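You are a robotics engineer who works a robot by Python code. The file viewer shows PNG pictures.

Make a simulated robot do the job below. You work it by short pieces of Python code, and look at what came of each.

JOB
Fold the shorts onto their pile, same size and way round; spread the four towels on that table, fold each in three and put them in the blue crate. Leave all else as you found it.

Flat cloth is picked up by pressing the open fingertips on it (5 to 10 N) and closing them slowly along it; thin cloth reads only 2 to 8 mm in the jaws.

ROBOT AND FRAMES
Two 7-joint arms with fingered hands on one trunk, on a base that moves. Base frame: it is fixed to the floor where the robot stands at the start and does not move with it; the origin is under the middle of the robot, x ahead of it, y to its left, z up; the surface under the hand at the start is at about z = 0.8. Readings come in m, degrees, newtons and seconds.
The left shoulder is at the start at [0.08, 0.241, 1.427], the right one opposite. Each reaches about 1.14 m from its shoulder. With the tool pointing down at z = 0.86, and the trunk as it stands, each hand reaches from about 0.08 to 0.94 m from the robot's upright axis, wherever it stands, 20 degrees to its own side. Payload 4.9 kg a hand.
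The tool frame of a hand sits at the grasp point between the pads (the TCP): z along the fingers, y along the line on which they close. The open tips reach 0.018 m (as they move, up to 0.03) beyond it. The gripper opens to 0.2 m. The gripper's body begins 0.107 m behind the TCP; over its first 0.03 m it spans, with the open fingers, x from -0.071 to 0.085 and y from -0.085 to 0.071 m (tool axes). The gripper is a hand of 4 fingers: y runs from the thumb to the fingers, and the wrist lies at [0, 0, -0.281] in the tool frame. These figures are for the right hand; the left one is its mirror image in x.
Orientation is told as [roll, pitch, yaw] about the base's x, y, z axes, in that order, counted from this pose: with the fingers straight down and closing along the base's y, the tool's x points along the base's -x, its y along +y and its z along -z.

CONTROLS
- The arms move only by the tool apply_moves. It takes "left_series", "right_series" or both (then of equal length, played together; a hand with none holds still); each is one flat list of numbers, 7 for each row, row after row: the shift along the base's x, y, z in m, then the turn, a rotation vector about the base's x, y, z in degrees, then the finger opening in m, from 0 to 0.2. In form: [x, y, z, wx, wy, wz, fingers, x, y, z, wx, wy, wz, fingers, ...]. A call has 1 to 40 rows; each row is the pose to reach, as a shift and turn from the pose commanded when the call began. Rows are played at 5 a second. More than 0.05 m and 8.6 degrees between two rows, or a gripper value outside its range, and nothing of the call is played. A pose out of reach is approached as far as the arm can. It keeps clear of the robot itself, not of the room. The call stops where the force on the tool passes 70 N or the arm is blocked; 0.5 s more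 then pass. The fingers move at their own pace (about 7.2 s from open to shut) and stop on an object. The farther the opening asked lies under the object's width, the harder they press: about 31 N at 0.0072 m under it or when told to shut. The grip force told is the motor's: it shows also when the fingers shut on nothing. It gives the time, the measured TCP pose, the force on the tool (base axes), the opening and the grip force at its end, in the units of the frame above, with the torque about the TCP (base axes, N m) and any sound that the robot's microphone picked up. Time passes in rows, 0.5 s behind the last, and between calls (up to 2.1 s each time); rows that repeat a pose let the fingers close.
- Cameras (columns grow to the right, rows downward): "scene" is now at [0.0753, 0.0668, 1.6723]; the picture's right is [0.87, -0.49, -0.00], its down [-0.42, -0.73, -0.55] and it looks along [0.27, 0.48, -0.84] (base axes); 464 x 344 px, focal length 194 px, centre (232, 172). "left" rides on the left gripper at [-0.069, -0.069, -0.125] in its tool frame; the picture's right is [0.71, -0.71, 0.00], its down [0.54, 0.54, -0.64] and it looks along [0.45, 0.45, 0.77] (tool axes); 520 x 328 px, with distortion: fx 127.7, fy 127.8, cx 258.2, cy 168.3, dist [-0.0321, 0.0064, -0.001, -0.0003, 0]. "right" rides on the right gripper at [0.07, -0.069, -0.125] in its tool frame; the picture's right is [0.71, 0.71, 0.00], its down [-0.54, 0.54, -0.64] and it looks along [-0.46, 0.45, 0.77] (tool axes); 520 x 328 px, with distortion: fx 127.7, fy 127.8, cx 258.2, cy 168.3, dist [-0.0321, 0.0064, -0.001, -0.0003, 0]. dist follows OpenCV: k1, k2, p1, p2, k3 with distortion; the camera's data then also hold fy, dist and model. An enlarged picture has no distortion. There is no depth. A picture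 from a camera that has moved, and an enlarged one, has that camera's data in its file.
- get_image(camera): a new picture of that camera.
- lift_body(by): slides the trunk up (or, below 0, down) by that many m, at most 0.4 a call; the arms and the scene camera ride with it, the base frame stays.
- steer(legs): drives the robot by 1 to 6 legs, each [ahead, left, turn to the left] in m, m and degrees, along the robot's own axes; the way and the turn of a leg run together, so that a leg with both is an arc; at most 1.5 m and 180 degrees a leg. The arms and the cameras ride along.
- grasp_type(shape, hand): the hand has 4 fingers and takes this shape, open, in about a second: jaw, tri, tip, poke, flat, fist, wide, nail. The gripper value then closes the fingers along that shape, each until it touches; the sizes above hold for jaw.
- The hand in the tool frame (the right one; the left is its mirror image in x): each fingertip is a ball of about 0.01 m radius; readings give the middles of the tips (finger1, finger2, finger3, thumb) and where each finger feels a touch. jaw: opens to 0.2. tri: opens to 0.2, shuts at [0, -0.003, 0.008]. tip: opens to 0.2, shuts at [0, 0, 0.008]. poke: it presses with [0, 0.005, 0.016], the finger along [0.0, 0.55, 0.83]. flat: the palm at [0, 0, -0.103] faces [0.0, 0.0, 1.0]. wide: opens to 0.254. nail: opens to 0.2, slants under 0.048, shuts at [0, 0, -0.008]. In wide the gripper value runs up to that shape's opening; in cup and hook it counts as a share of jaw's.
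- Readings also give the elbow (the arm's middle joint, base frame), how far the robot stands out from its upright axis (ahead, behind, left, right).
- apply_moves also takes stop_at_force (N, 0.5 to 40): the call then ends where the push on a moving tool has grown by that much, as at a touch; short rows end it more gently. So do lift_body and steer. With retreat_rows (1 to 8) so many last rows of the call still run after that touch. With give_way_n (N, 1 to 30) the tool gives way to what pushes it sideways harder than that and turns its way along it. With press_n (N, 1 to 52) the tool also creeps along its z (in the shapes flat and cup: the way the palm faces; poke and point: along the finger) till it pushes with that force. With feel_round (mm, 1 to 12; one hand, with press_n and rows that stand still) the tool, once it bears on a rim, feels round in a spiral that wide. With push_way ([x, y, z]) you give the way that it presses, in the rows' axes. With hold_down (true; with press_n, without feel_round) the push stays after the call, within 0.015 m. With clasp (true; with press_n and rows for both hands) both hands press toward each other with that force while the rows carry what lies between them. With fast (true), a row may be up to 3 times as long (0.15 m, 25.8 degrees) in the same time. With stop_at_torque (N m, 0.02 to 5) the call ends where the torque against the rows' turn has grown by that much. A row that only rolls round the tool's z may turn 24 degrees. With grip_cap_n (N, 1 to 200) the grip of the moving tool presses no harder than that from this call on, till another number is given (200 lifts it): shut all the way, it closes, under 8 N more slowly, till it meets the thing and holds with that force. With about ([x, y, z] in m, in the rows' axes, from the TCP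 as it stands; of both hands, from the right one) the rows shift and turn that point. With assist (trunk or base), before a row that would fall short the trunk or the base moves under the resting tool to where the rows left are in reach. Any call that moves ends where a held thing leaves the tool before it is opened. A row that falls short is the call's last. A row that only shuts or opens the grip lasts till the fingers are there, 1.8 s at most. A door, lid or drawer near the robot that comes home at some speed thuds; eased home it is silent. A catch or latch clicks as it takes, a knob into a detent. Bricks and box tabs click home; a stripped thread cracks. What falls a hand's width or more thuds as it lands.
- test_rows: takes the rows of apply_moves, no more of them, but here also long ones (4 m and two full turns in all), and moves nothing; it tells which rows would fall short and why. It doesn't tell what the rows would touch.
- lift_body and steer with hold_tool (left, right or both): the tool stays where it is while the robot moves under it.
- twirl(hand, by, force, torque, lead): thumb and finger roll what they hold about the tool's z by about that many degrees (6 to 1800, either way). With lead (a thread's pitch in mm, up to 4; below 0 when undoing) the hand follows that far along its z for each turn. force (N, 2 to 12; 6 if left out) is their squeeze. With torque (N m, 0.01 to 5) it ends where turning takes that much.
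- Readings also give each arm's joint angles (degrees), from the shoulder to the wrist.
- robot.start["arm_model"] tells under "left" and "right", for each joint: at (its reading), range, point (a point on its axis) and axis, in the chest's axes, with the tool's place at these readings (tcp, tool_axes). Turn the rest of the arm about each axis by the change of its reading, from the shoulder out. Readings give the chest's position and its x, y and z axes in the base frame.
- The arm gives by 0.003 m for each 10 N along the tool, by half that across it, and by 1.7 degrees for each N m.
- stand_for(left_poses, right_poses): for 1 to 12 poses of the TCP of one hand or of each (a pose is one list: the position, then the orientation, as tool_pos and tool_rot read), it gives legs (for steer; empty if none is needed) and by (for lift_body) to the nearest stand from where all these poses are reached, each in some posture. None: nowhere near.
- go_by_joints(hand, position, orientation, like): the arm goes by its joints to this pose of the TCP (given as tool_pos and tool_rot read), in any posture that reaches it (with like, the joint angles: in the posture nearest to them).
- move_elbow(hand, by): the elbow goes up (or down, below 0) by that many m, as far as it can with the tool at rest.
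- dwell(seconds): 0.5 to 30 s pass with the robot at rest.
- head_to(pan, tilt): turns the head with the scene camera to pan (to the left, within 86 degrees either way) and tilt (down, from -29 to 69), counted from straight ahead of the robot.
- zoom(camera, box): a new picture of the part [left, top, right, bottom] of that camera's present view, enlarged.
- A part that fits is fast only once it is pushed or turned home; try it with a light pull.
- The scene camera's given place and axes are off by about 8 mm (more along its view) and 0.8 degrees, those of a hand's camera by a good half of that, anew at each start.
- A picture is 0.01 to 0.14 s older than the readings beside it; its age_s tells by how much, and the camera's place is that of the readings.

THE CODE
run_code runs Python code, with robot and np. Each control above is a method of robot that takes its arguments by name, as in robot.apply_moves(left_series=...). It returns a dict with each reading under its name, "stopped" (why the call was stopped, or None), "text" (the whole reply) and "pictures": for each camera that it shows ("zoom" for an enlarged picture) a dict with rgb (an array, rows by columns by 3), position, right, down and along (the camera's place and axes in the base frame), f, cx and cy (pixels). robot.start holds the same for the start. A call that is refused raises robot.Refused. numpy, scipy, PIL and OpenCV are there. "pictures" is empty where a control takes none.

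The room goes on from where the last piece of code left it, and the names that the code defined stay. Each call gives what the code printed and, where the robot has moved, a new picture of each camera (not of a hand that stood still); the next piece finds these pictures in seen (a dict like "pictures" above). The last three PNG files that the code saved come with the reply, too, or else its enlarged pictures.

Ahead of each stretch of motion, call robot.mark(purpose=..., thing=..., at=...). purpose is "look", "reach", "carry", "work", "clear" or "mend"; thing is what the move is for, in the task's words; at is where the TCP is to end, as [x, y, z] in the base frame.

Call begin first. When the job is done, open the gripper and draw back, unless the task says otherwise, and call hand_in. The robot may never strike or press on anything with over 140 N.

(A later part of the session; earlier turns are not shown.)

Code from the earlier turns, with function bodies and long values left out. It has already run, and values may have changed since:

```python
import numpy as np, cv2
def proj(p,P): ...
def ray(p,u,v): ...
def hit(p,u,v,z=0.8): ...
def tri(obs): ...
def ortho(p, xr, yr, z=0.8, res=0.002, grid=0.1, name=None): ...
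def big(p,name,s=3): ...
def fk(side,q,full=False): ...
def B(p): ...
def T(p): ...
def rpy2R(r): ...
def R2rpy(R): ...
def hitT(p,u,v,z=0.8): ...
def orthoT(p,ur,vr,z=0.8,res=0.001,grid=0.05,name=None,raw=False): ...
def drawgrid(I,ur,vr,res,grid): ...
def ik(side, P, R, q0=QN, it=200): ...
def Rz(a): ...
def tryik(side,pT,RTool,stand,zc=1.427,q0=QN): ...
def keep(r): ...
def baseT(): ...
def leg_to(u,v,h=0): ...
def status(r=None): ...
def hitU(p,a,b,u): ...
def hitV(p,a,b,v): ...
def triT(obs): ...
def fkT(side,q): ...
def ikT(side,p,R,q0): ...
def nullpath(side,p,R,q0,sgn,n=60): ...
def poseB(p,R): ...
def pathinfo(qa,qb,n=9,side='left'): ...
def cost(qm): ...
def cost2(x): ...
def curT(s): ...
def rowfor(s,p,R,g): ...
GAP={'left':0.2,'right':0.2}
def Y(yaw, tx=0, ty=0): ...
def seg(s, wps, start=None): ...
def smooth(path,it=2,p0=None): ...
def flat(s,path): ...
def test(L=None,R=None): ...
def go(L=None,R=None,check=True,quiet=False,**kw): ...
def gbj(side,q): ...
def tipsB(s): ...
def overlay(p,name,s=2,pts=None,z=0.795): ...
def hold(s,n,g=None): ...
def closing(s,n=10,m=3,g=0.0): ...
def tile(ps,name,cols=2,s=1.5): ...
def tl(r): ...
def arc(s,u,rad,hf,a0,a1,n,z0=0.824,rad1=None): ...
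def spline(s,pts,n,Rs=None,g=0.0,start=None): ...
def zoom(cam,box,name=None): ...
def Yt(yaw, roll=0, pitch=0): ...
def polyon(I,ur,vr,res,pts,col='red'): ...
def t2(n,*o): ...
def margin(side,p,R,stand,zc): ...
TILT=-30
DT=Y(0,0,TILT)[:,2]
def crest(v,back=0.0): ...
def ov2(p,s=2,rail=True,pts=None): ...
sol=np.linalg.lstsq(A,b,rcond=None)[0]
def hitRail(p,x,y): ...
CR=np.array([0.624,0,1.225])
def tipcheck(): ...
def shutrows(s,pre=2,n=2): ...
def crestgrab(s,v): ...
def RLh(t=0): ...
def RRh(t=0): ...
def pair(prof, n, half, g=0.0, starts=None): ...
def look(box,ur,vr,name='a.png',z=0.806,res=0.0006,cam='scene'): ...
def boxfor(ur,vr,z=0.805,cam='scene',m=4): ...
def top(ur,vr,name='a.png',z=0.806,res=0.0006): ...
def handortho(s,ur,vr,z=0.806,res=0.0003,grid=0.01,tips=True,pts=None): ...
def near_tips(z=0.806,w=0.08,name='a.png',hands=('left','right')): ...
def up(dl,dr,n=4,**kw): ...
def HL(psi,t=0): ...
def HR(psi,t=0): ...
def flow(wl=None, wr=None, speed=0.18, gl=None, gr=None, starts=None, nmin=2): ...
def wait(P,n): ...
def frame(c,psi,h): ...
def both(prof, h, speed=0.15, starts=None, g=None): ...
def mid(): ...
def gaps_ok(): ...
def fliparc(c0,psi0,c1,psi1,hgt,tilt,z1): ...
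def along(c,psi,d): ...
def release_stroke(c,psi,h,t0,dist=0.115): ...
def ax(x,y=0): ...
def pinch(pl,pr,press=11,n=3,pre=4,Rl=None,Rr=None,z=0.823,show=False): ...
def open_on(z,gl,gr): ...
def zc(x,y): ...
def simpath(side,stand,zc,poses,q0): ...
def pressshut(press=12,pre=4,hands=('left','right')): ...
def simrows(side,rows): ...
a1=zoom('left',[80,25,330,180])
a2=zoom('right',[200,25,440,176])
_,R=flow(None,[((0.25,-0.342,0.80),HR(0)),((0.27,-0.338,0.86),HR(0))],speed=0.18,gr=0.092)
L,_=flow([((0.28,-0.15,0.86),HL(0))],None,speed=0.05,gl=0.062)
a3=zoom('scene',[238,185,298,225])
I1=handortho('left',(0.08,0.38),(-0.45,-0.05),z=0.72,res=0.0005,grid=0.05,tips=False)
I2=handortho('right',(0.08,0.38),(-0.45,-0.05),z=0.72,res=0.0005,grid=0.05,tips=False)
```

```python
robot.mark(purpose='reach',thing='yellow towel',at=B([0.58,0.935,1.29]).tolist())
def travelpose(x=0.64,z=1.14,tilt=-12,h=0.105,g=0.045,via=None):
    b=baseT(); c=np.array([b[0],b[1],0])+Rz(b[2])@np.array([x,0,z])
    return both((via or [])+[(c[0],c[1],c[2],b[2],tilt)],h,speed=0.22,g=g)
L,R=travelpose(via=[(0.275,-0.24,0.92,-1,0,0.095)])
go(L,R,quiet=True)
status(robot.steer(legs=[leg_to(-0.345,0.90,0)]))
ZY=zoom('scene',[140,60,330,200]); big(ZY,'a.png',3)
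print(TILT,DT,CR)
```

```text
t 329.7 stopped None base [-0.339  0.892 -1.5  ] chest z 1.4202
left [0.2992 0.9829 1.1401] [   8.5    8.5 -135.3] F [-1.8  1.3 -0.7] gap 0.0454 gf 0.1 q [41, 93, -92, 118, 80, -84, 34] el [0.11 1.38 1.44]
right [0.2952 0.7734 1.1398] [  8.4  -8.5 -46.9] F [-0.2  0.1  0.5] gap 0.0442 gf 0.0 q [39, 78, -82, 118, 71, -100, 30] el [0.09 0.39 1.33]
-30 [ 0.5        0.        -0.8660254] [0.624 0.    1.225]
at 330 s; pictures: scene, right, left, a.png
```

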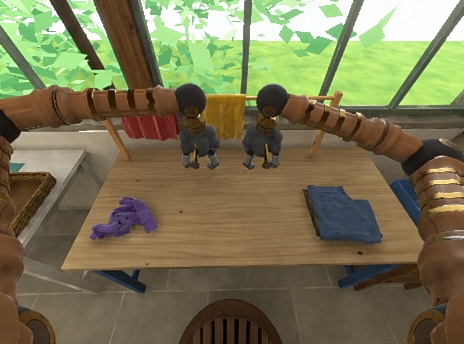

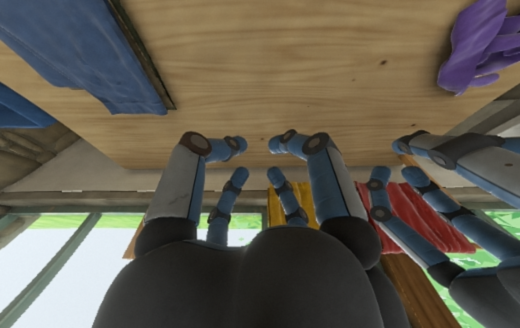

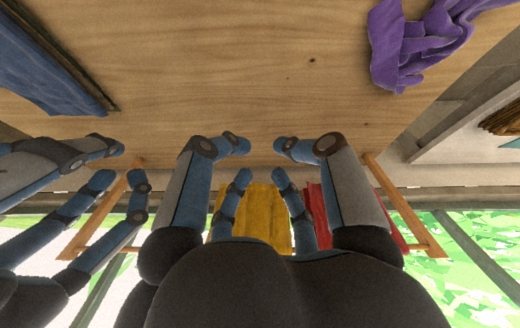

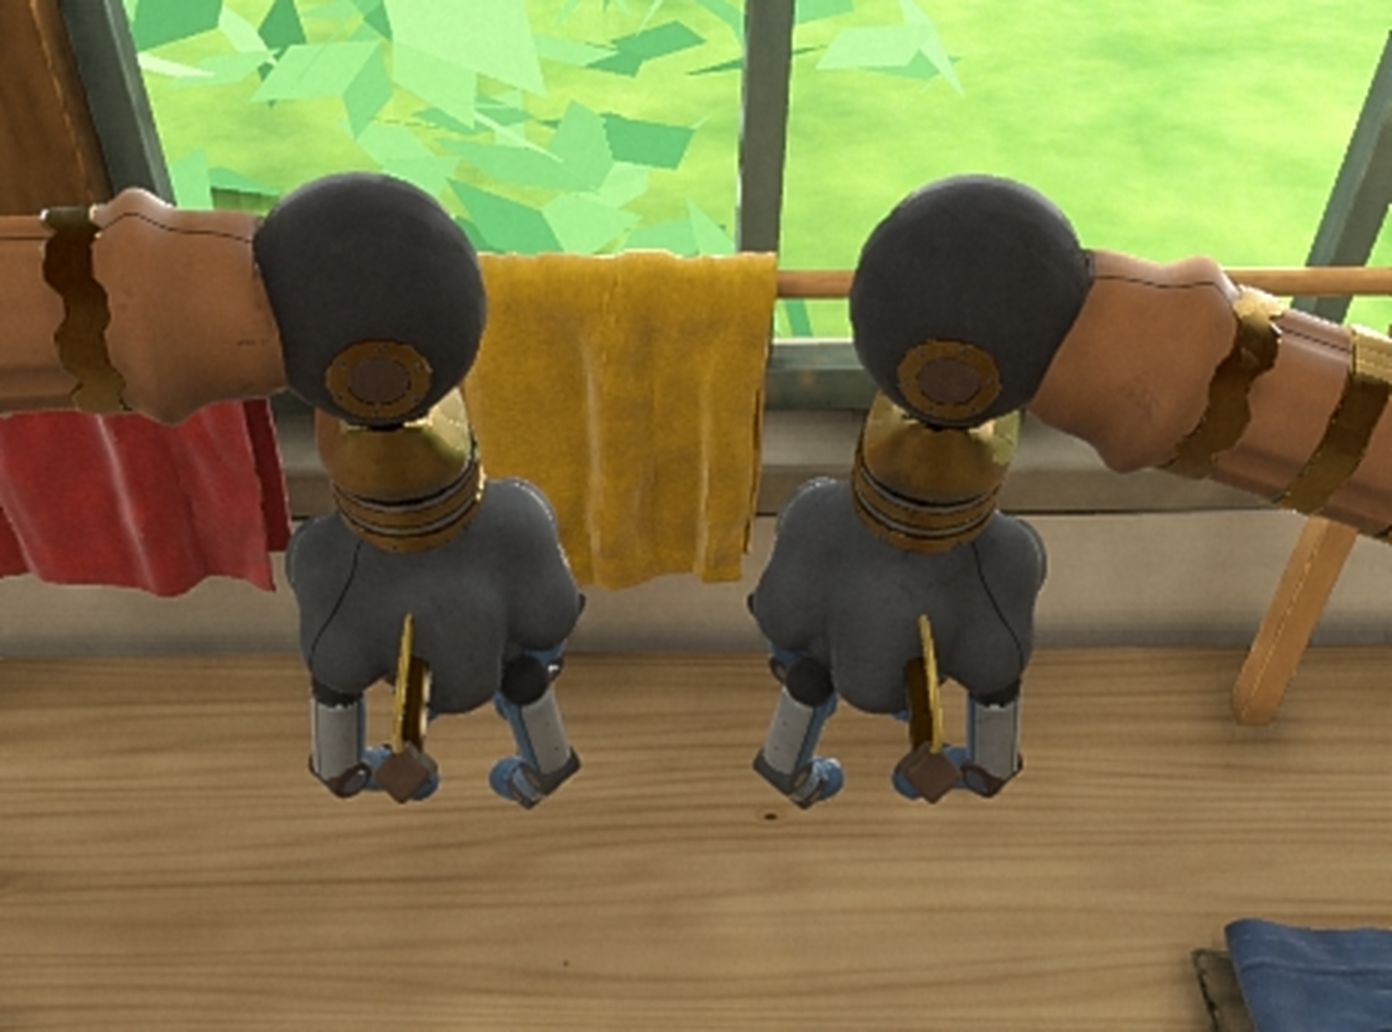

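```python
c=crest(0,0.045)
L,R=both([(0.43,0.91,1.255,0,-23),(0.55,0.932,1.292,0,-29),(c[0],0.935,c[2],0,-30)],0.102,speed=0.2,g=0.045)
go(L,R)
YL=zoom('left',[170,80,370,230]); YR=zoom('right',[150,80,350,230]); tile([YL,YR],'a.png',cols=1,s=2)
ZY=zoom('scene',[160,50,290,160]); big(ZY,'b.png',2)
print(sol)
```

```text
t 333.0 stopped None base [-0.339  0.893 -1.5  ] chest z 1.4206
left [0.602  1.0374 1.2627] [  22.1   20.5 -131.2] F [-1.1  0.4 -0.8] gap 0.0454 gf 0.0 q [31, 97, -88, 78, 74, -74, 5] el [0.15 1.32 1.48]
right [0.6028 0.8333 1.2627] [ 22.  -20.9 -49. ] F [ 2.9 -0.  -0.3] gap 0.0442 gf 0.0 q [18, 90, -77, 71, 62, -83, 5] el [0.17 0.54 1.43]
[0.64004273 1.19934493]
at 333 s; pictures: scene, right, left, a.png, b.png
```

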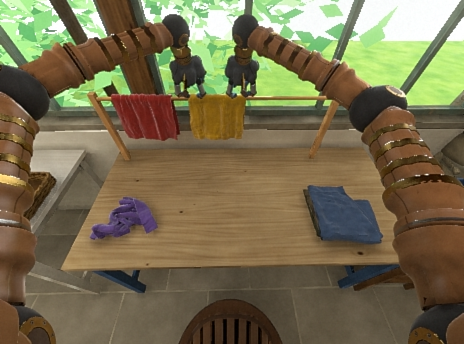

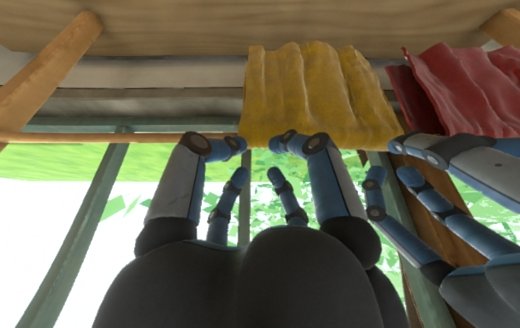

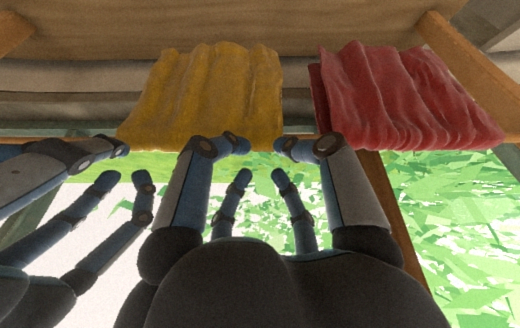

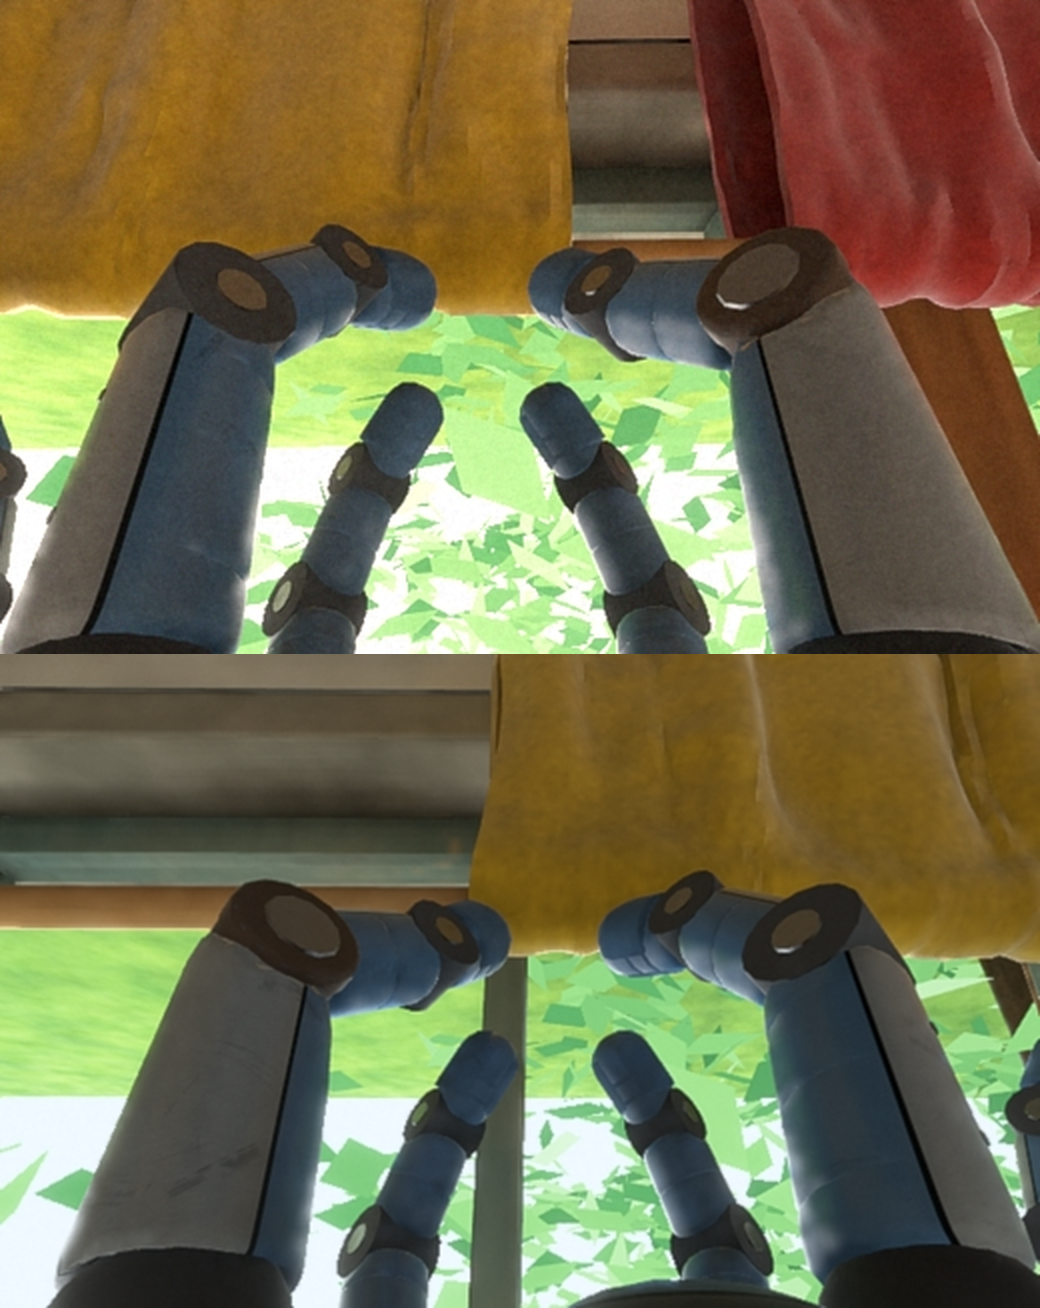

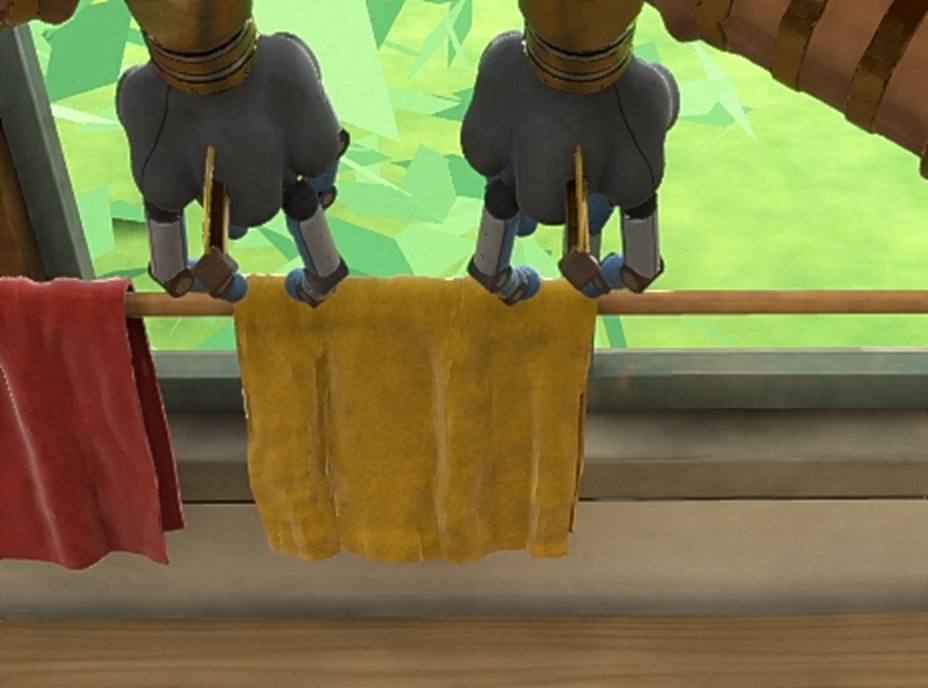

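```python
print(hitRail(YL,573/2,258/2),hitRail(YR,469/2,(906-654)/2),hitRail(YR,100/2,(907-654)/2),hitRail(ZY,235/2,303/2),hitRail(ZY,596/2,303/2))
print('crest top',hitU(YL,480/2,314/2,0.636).round(4),hitU(YR,550/2,(952-654)/2,0.636).round(4))
# flap ends of yellow (right edge) and red (right edge)
F1=zoom('right',[220,25,440,160]); F2=zoom('left',[130,25,350,160]); tile([F2,F1],'a.png',cols=1,s=2)
```

```text
[0.6404 1.0796 1.1999] [0.6393 0.7985 1.1982] [0.6397 0.6512 1.1989] [0.6363 1.0753 1.1927] [0.6348 0.803  1.19  ]
crest top [0.636  1.0424 1.2271] [0.636  0.8309 1.2206]
at 333 s; pictures: a.png
```

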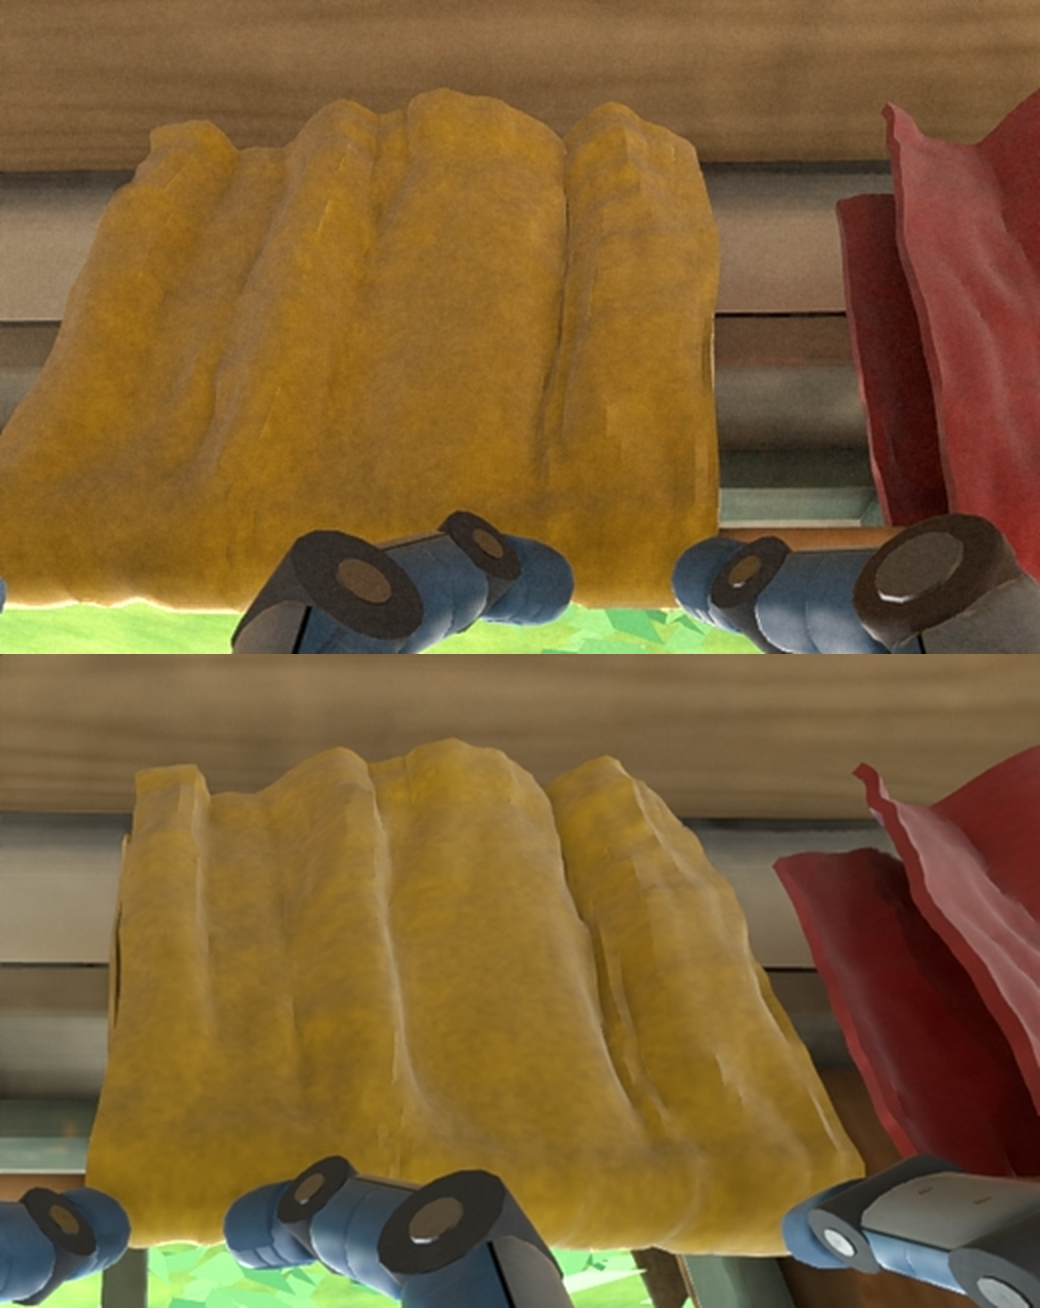

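```python
vl,vr=1.046,0.832
robot.mark(purpose='reach',thing='yellow towel',at=B(crest((vl+vr)/2,0)).tolist())
L=seg('left',[(2,crest(vl,0.018),HL(0,-30),0.045),(2,crest(vl,-0.004),None,0.045)]); R=seg('right',[(2,crest(vr,0.018),HR(0,-30),0.045),(2,crest(vr,-0.004),None,0.045)])
go(L,R)
go(crestgrab('left',vl),crestgrab('right',vr))
tile([zoom('left',[170,80,370,230]),zoom('right',[150,80,350,230])],'a.png',cols=1,s=2)
```

```text
t 335.0 stopped None base [-0.339  0.893 -1.5  ] chest z 1.4206
left [0.6259 1.0463 1.2226] [  22.4   20.8 -130.6] F [-1.1  1.4 -0.2] gap 0.0454 gf 0.1 q [30, 94, -89, 73, 71, -71, 4] el [0.15 1.31 1.45]
right [0.6247 0.8329 1.2227] [ 22.3 -20.5 -49.1] F [1.3 1.5 0.4] gap 0.0442 gf 0.0 q [16, 87, -77, 66, 60, -79, 3] el [0.17 0.56 1.4 ]
t 337.4 stopped None base [-0.339  0.893 -1.5  ] chest z 1.4212
left [0.6238 1.0457 1.2281] [  22.7   20.9 -130.5] F [1.2 0.4 2.5] gap 0.009 gf 30.6 q [30, 95, -89, 74, 72, -71, 4] el [0.15 1.31 1.46]
right [0.6236 0.8314 1.2279] [ 22.5 -20.5 -49.1] F [0.6 1.2 3. ] gap 0.0076 gf 31.3 q [16, 87, -77, 66, 60, -80, 3] el [0.17 0.55 1.41]
at 338 s; pictures: scene, right, left, a.png
```

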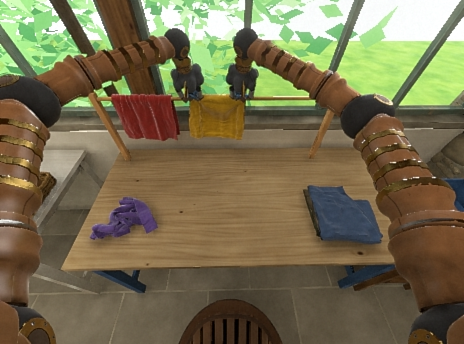

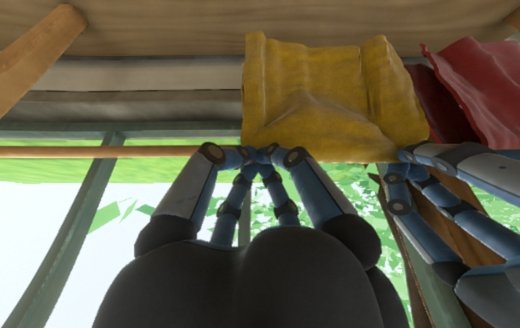

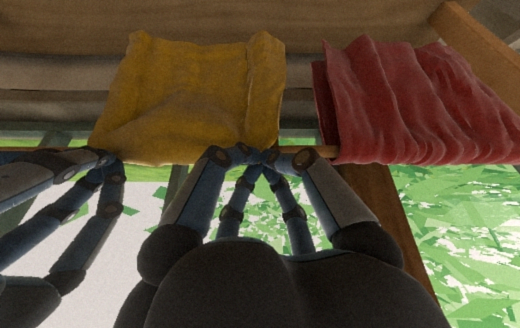

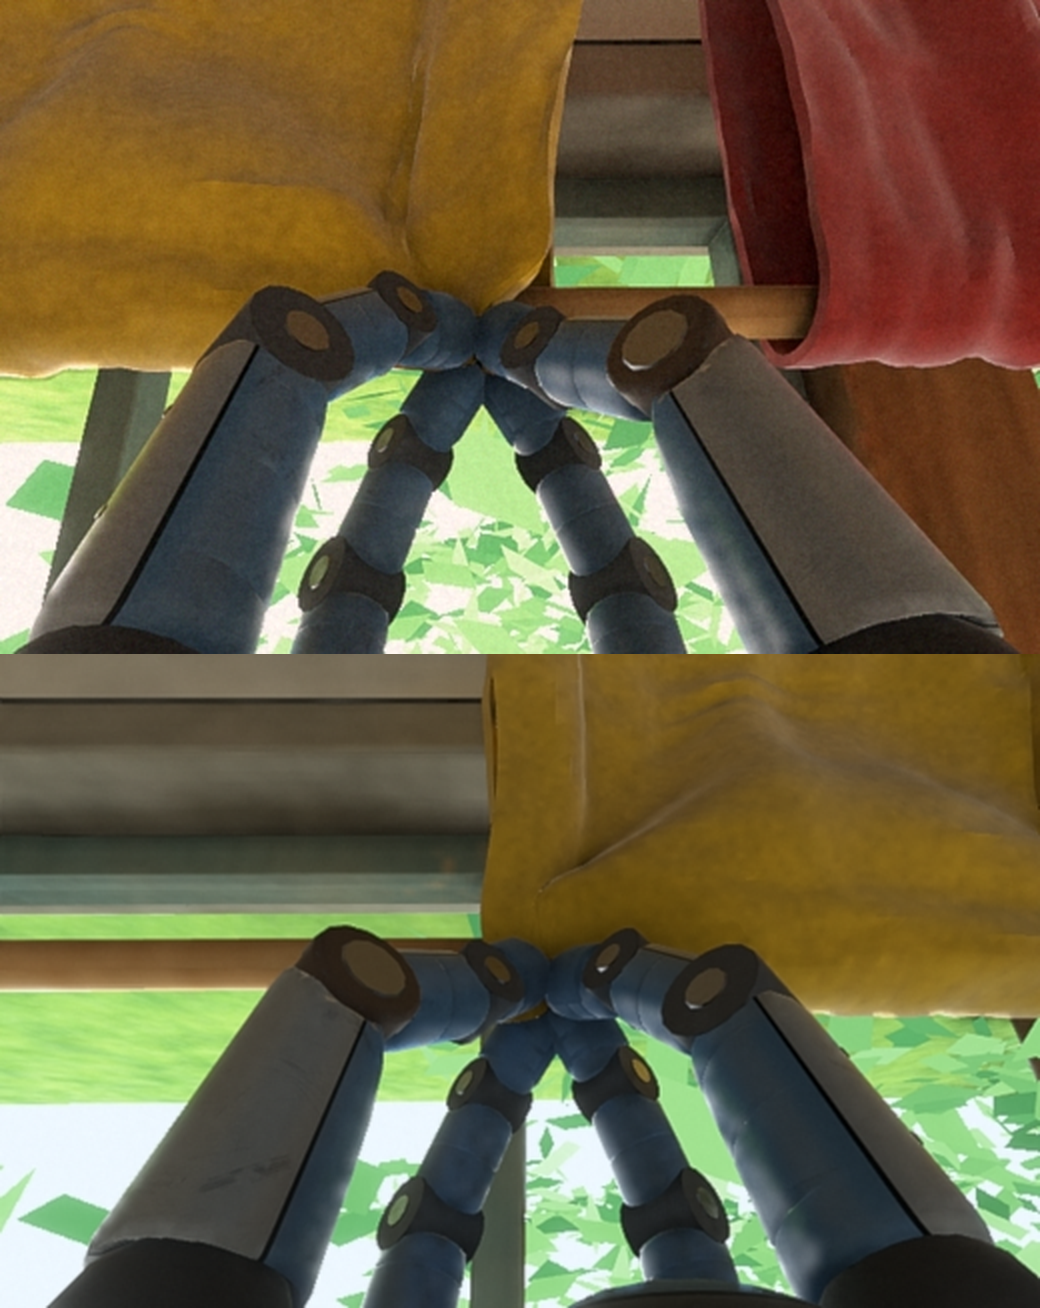

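```python
m,ps,h=mid(); print(m,ps,h)
robot.mark(purpose='carry',thing='yellow towel',at=B([0.385,0.92,0.84]).tolist())
c=crest(0,0.04)
L,R=both([(c[0],0.939,c[2],0,-30),(0.50,0.935,1.32,0,-30),(0.36,0.93,1.30,0,-27),(0.225,0.925,1.195,0,-18),(0.145,0.92,1.09,0,-8)],h-0.002,speed=0.2)
go(L,R)
z=zoom('scene',[150,130,310,290]); big(z,'b.png',2)
```

```text
[0.623682   0.93854523 1.228     ] -0.06565872263162027 0.10719265366619113
t 342.0 stopped None base [-0.339  0.893 -1.5  ] chest z 1.4206
left [0.1437 1.0255 1.089 ] [   5.3    5.7 -134.7] F [ 0.5 -0.2  1.7] gap 0.009 gf 31.0 q [49, 91, -99, 140, 76, -84, 48] el [0.07 1.43 1.42]
right [0.144  0.8148 1.089 ] [  5.6  -5.8 -45.6] F [ 1.2 -0.3 -0.6] gap 0.0081 gf 30.6 q [38, 81, -94, 135, 73, -95, 50] el [0.1  0.4  1.35]
at 342 s; pictures: scene, right, left, b.png
```

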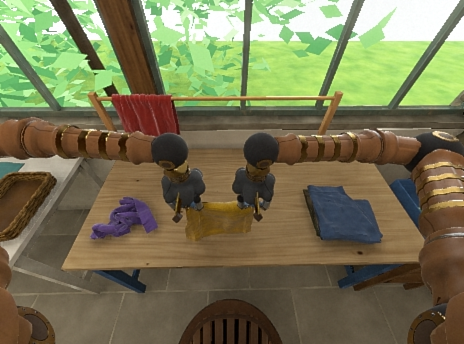

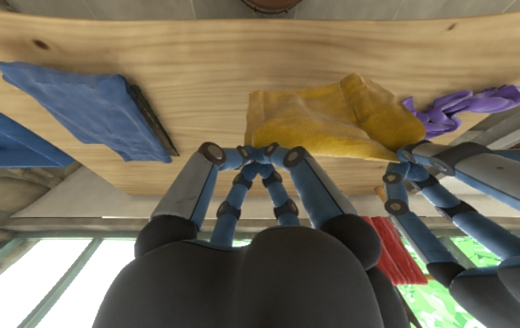

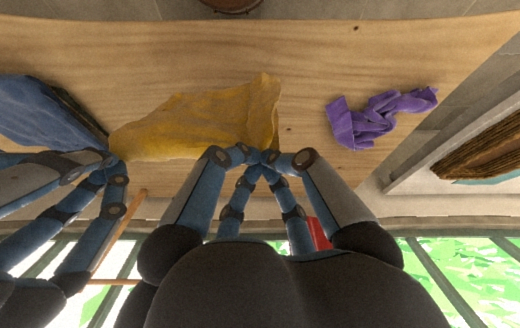

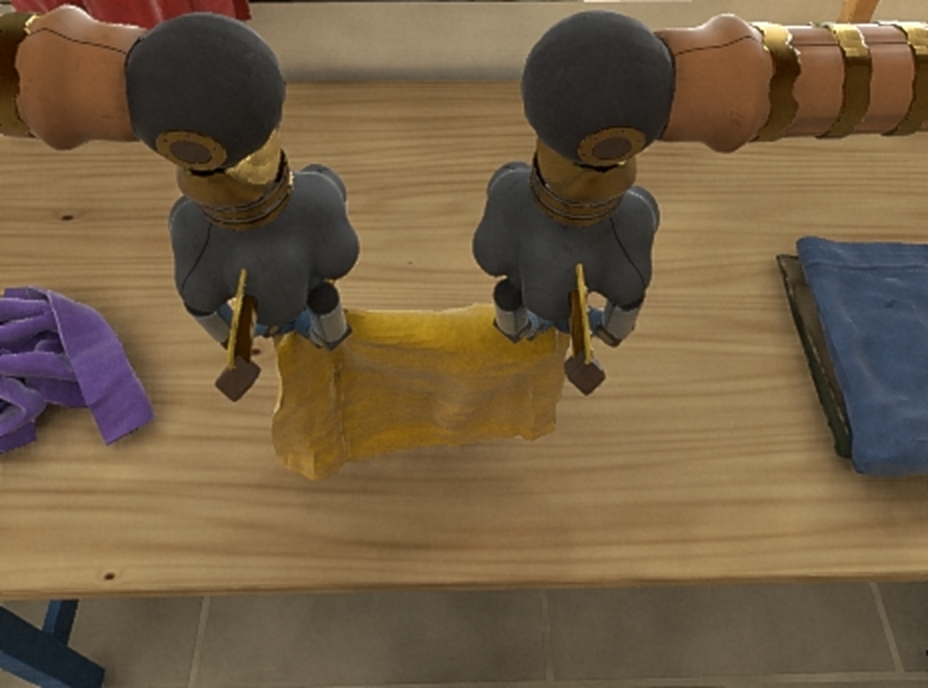

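```python
L,R=both([(0.165,0.92,1.035,0,-5),(0.28,0.92,0.935,0,0),(0.385,0.92,0.85,0,0),(0.405,0.92,0.834,0,0)],0.105,speed=0.18)
L+=[(L[-1][0],L[-1][1],0.052)]; R+=[(R[-1][0],R[-1][1],0.052)]
go(L,R)
top((0.05,0.55),(0.68,1.16),'c.png')
```

```text
t 348.1 stopped None base [-0.339  0.893 -1.5  ] chest z 1.4202
left [0.4053 1.0248 0.8337] [ 1.000e-01  1.000e-01 -1.351e+02] F [-0.4 -0.1 -0.3] gap 0.0518 gf 0.1 q [30, 73, -108, 76, 77, -69, 7] el [0.13 1.3  1.28]
right [0.4056 0.8147 0.8335] [ -0.2   0.1 -44.8] F [ 1.6  0.7 -0.3] gap 0.0515 gf 0.1 q [21, 68, -100, 70, 72, -74, 7] el [0.13 0.53 1.25]
at 348 s; pictures: scene, right, left, c.png
```

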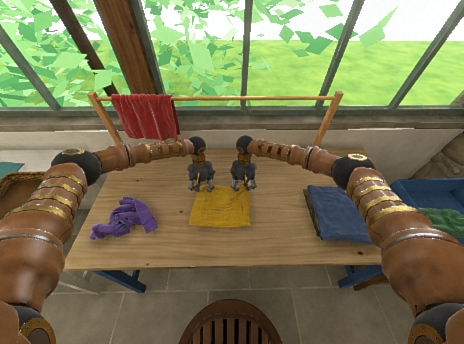

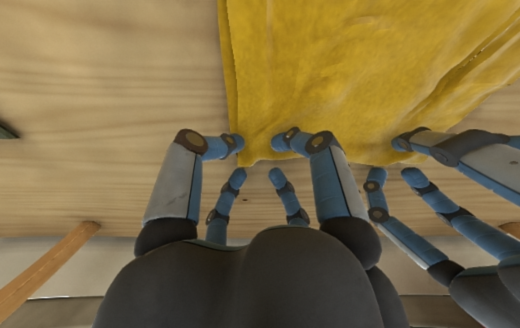

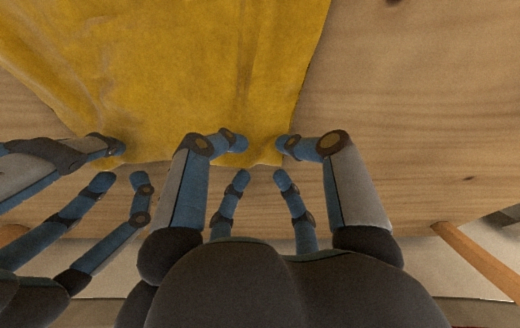

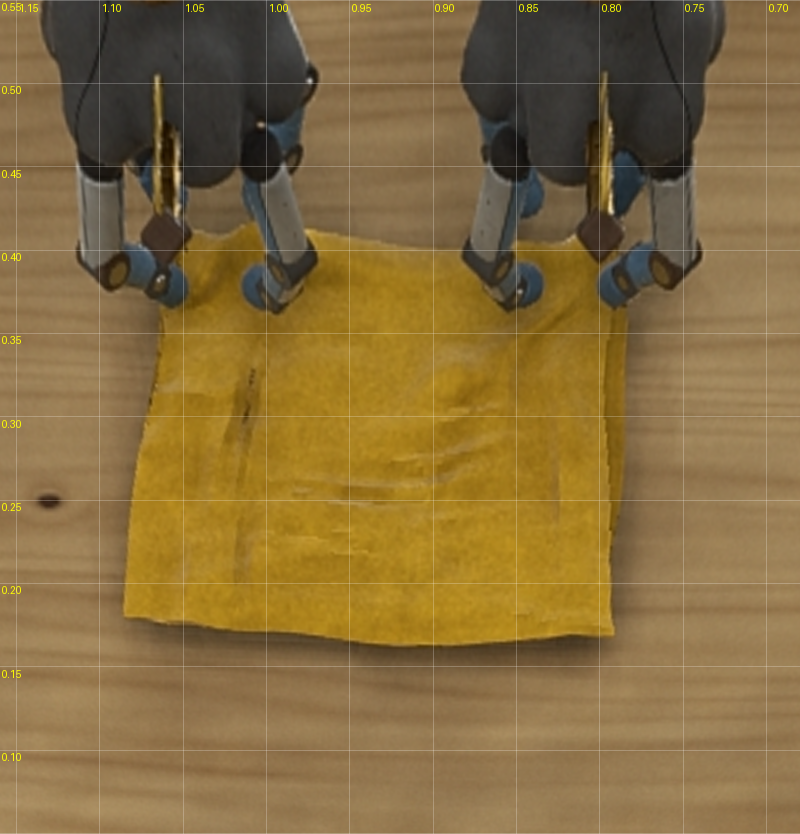

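```python
robot.mark(purpose='reach',thing='yellow towel',at=B([0.226,0.937,0.826]).tolist())
L,R=flow([((0.398,1.026,0.866),HL(0)),((0.31,1.036,0.88),HL(-2)),((0.229,1.045,0.858),HL(-4))],[((0.398,0.816,0.866),HR(0)),((0.31,0.822,0.88),HR(0)),((0.219,0.83,0.858),HR(0))],speed=0.2,gl=0.048,gr=0.048)
go(L,R)
near_tips(z=0.81,w=0.08,name='a.png')
tile([zoom('left',[60,60,360,200]),zoom('right',[160,60,460,200])],'b.png',cols=1,s=2)
```

```text
t 350.0 stopped None base [-0.339  0.893 -1.5  ] chest z 1.4211
left [0.2287 1.0449 0.858 ] [   0.    -0.3 -138.7] F [ 0.8 -1.   0. ] gap 0.0482 gf 0.1 q [45, 76, -117, 110, 66, -71, 24] el [0.08 1.4  1.29]
right [0.2192 0.8299 0.8583] [  0.1  -0.1 -44.8] F [ 0.9  1.3 -0.1] gap 0.0479 gf 0.0 q [34, 67, -109, 106, 62, -80, 32] el [0.09 0.45 1.24]
at 350 s; pictures: scene, right, left, a.png, b.png
```

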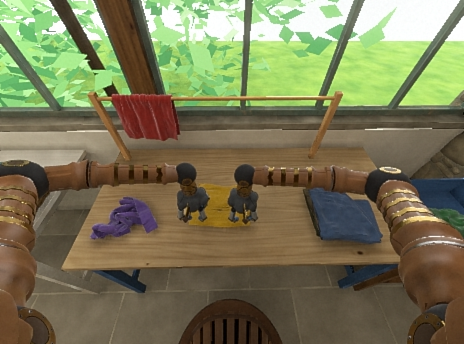

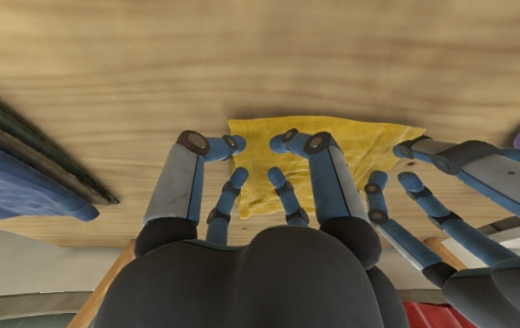

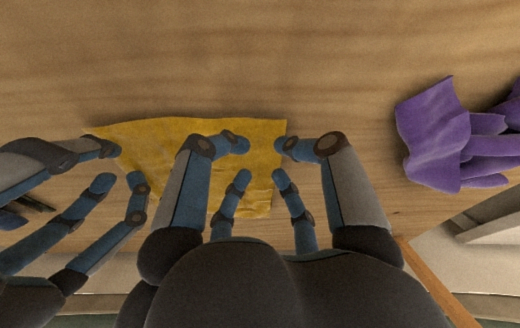

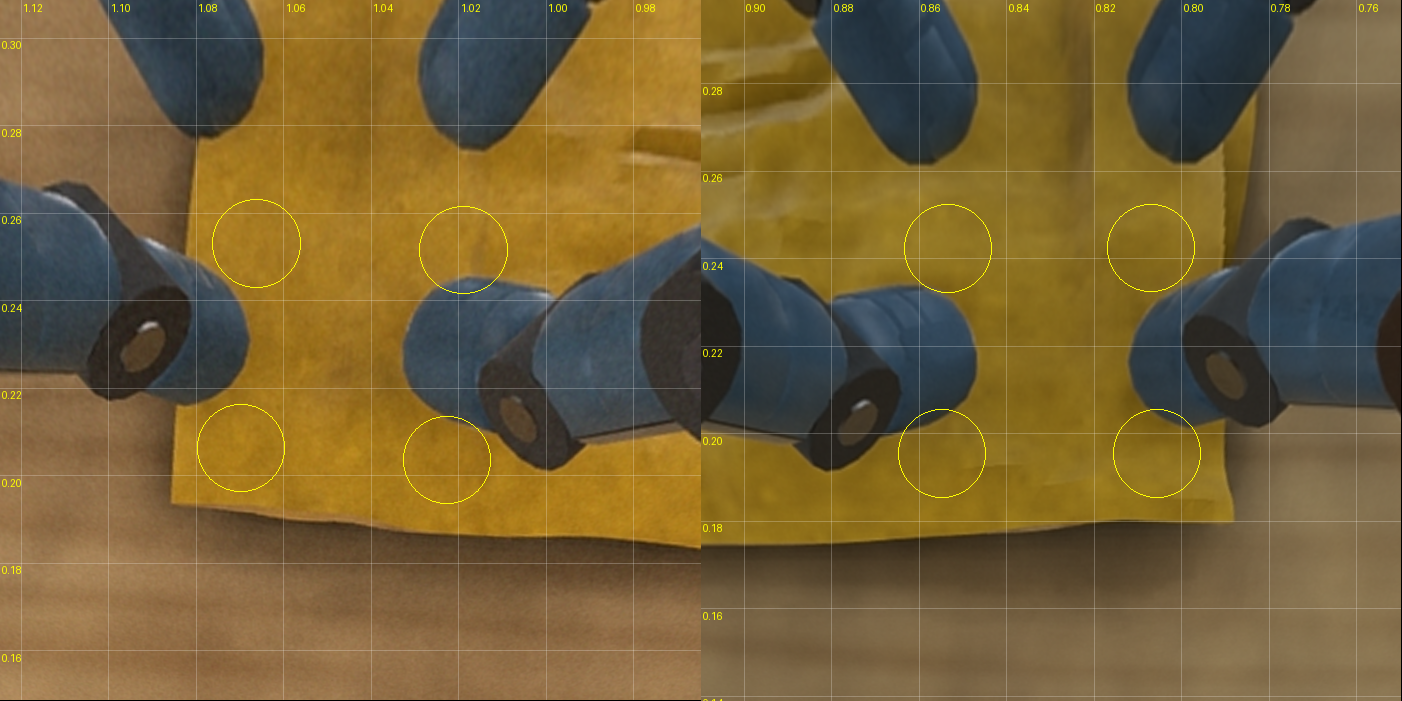

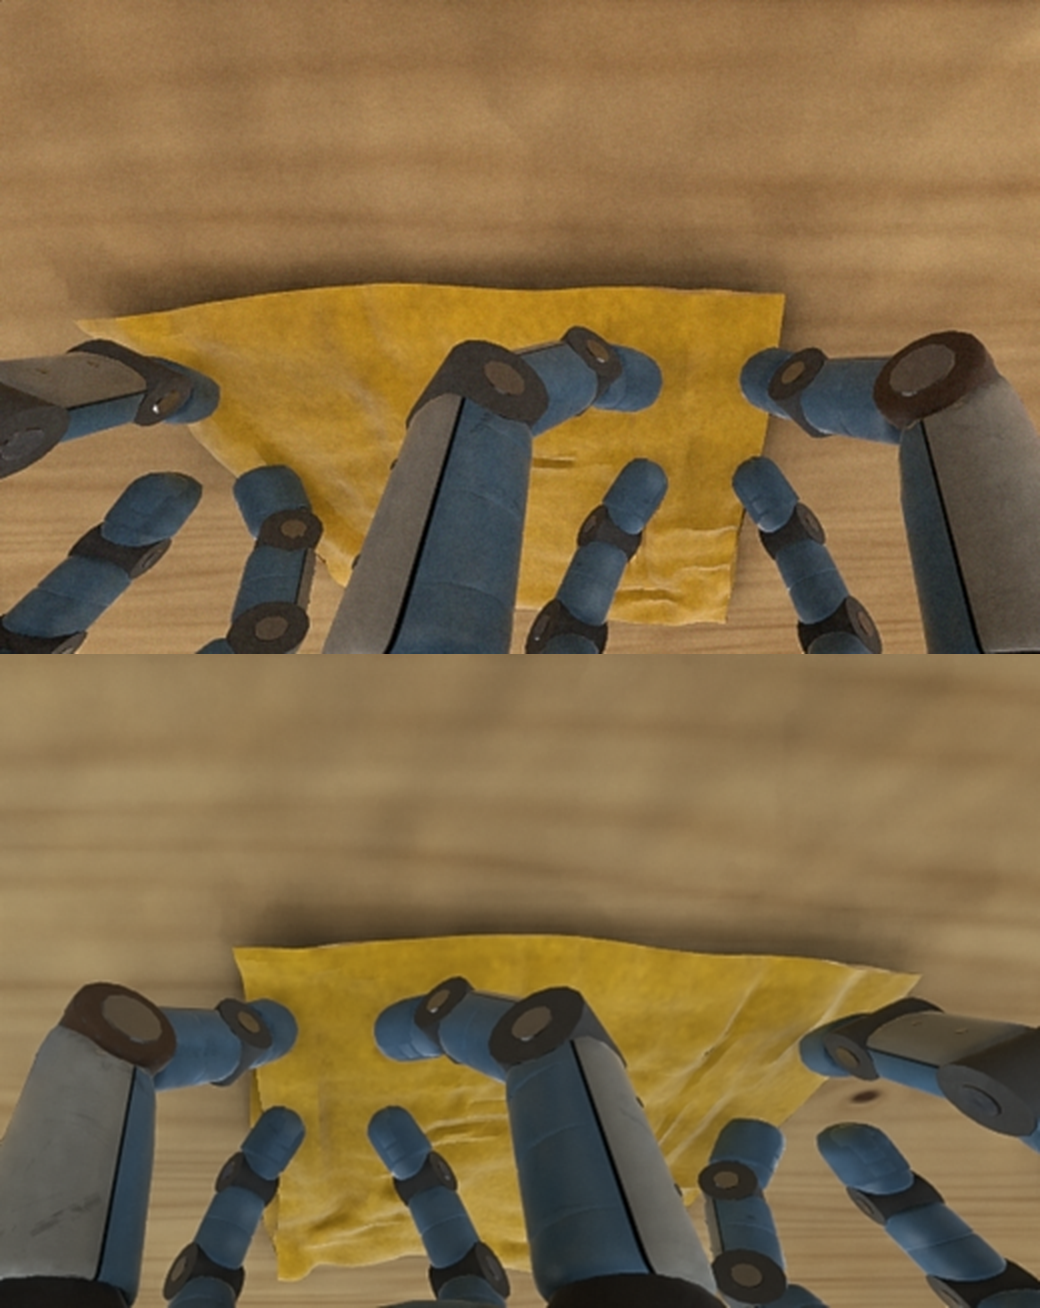

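```python
pinch((0.2255,1.048),(0.214,0.826),press=9.5,Rl=HL(-4),Rr=HR(0),z=0.827)
print(mid())
if gaps_ok():
    m,ps,h=mid()
    robot.mark(purpose='work',thing='yellow towel',at=B([0.55,0.92,1.315]).tolist())
    L,R=both([(m[0]+0.008,m[1],0.87,ps,-3),(m[0]+0.035,m[1]-0.003,0.925,ps*0.7,-8)],h-0.001,speed=0.15)
    go(L,R)
    tile([zoom('left',[60,30,360,200]),zoom('right',[160,30,460,200])],'b.png',cols=1,s=2)
    top((0.05,0.55),(0.68,1.16),'c.png')
```

```text
t 354.5 stopped None base [-0.339  0.893 -1.5  ] chest z 1.421
left [0.2252 1.0457 0.8248] [   0.5   -0.2 -139.3] F [ 0.2 -5.4  7.5] gap 0.0157 gf 30.8 q [45, 73, -119, 107, 63, -68, 23] el [0.07 1.4  1.27]
right [0.2139 0.8291 0.8258] [  0.5   0.1 -44.8] F [2.8 8.6 8.4] gap 0.0129 gf 31.4 q [34, 65, -111, 104, 59, -77, 31] el [0.08 0.45 1.22]
(array([0.21953032, 0.93738681, 0.8253    ]), np.float64(-2.9999740407236586), np.float64(0.10844115916016403))
t 356.0 stopped None base [-0.339  0.893 -1.5  ] chest z 1.4192
left [0.2584 1.0419 0.9228] [   5.4    5.5 -137. ] F [-1.7 -5.  -2.9] gap 0.0151 gf 31.4 q [46, 80, -112, 116, 62, -73, 30] el [0.08 1.41 1.32]
right [0.2496 0.8269 0.921 ] [  5.4  -5.3 -47.4] F [ 0.6  5.  -1.4] gap 0.0129 gf 31.7 q [35, 71, -105, 112, 59, -83, 37] el [0.09 0.43 1.26]
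at 356 s; pictures: scene, right, left, b.png, c.png
```

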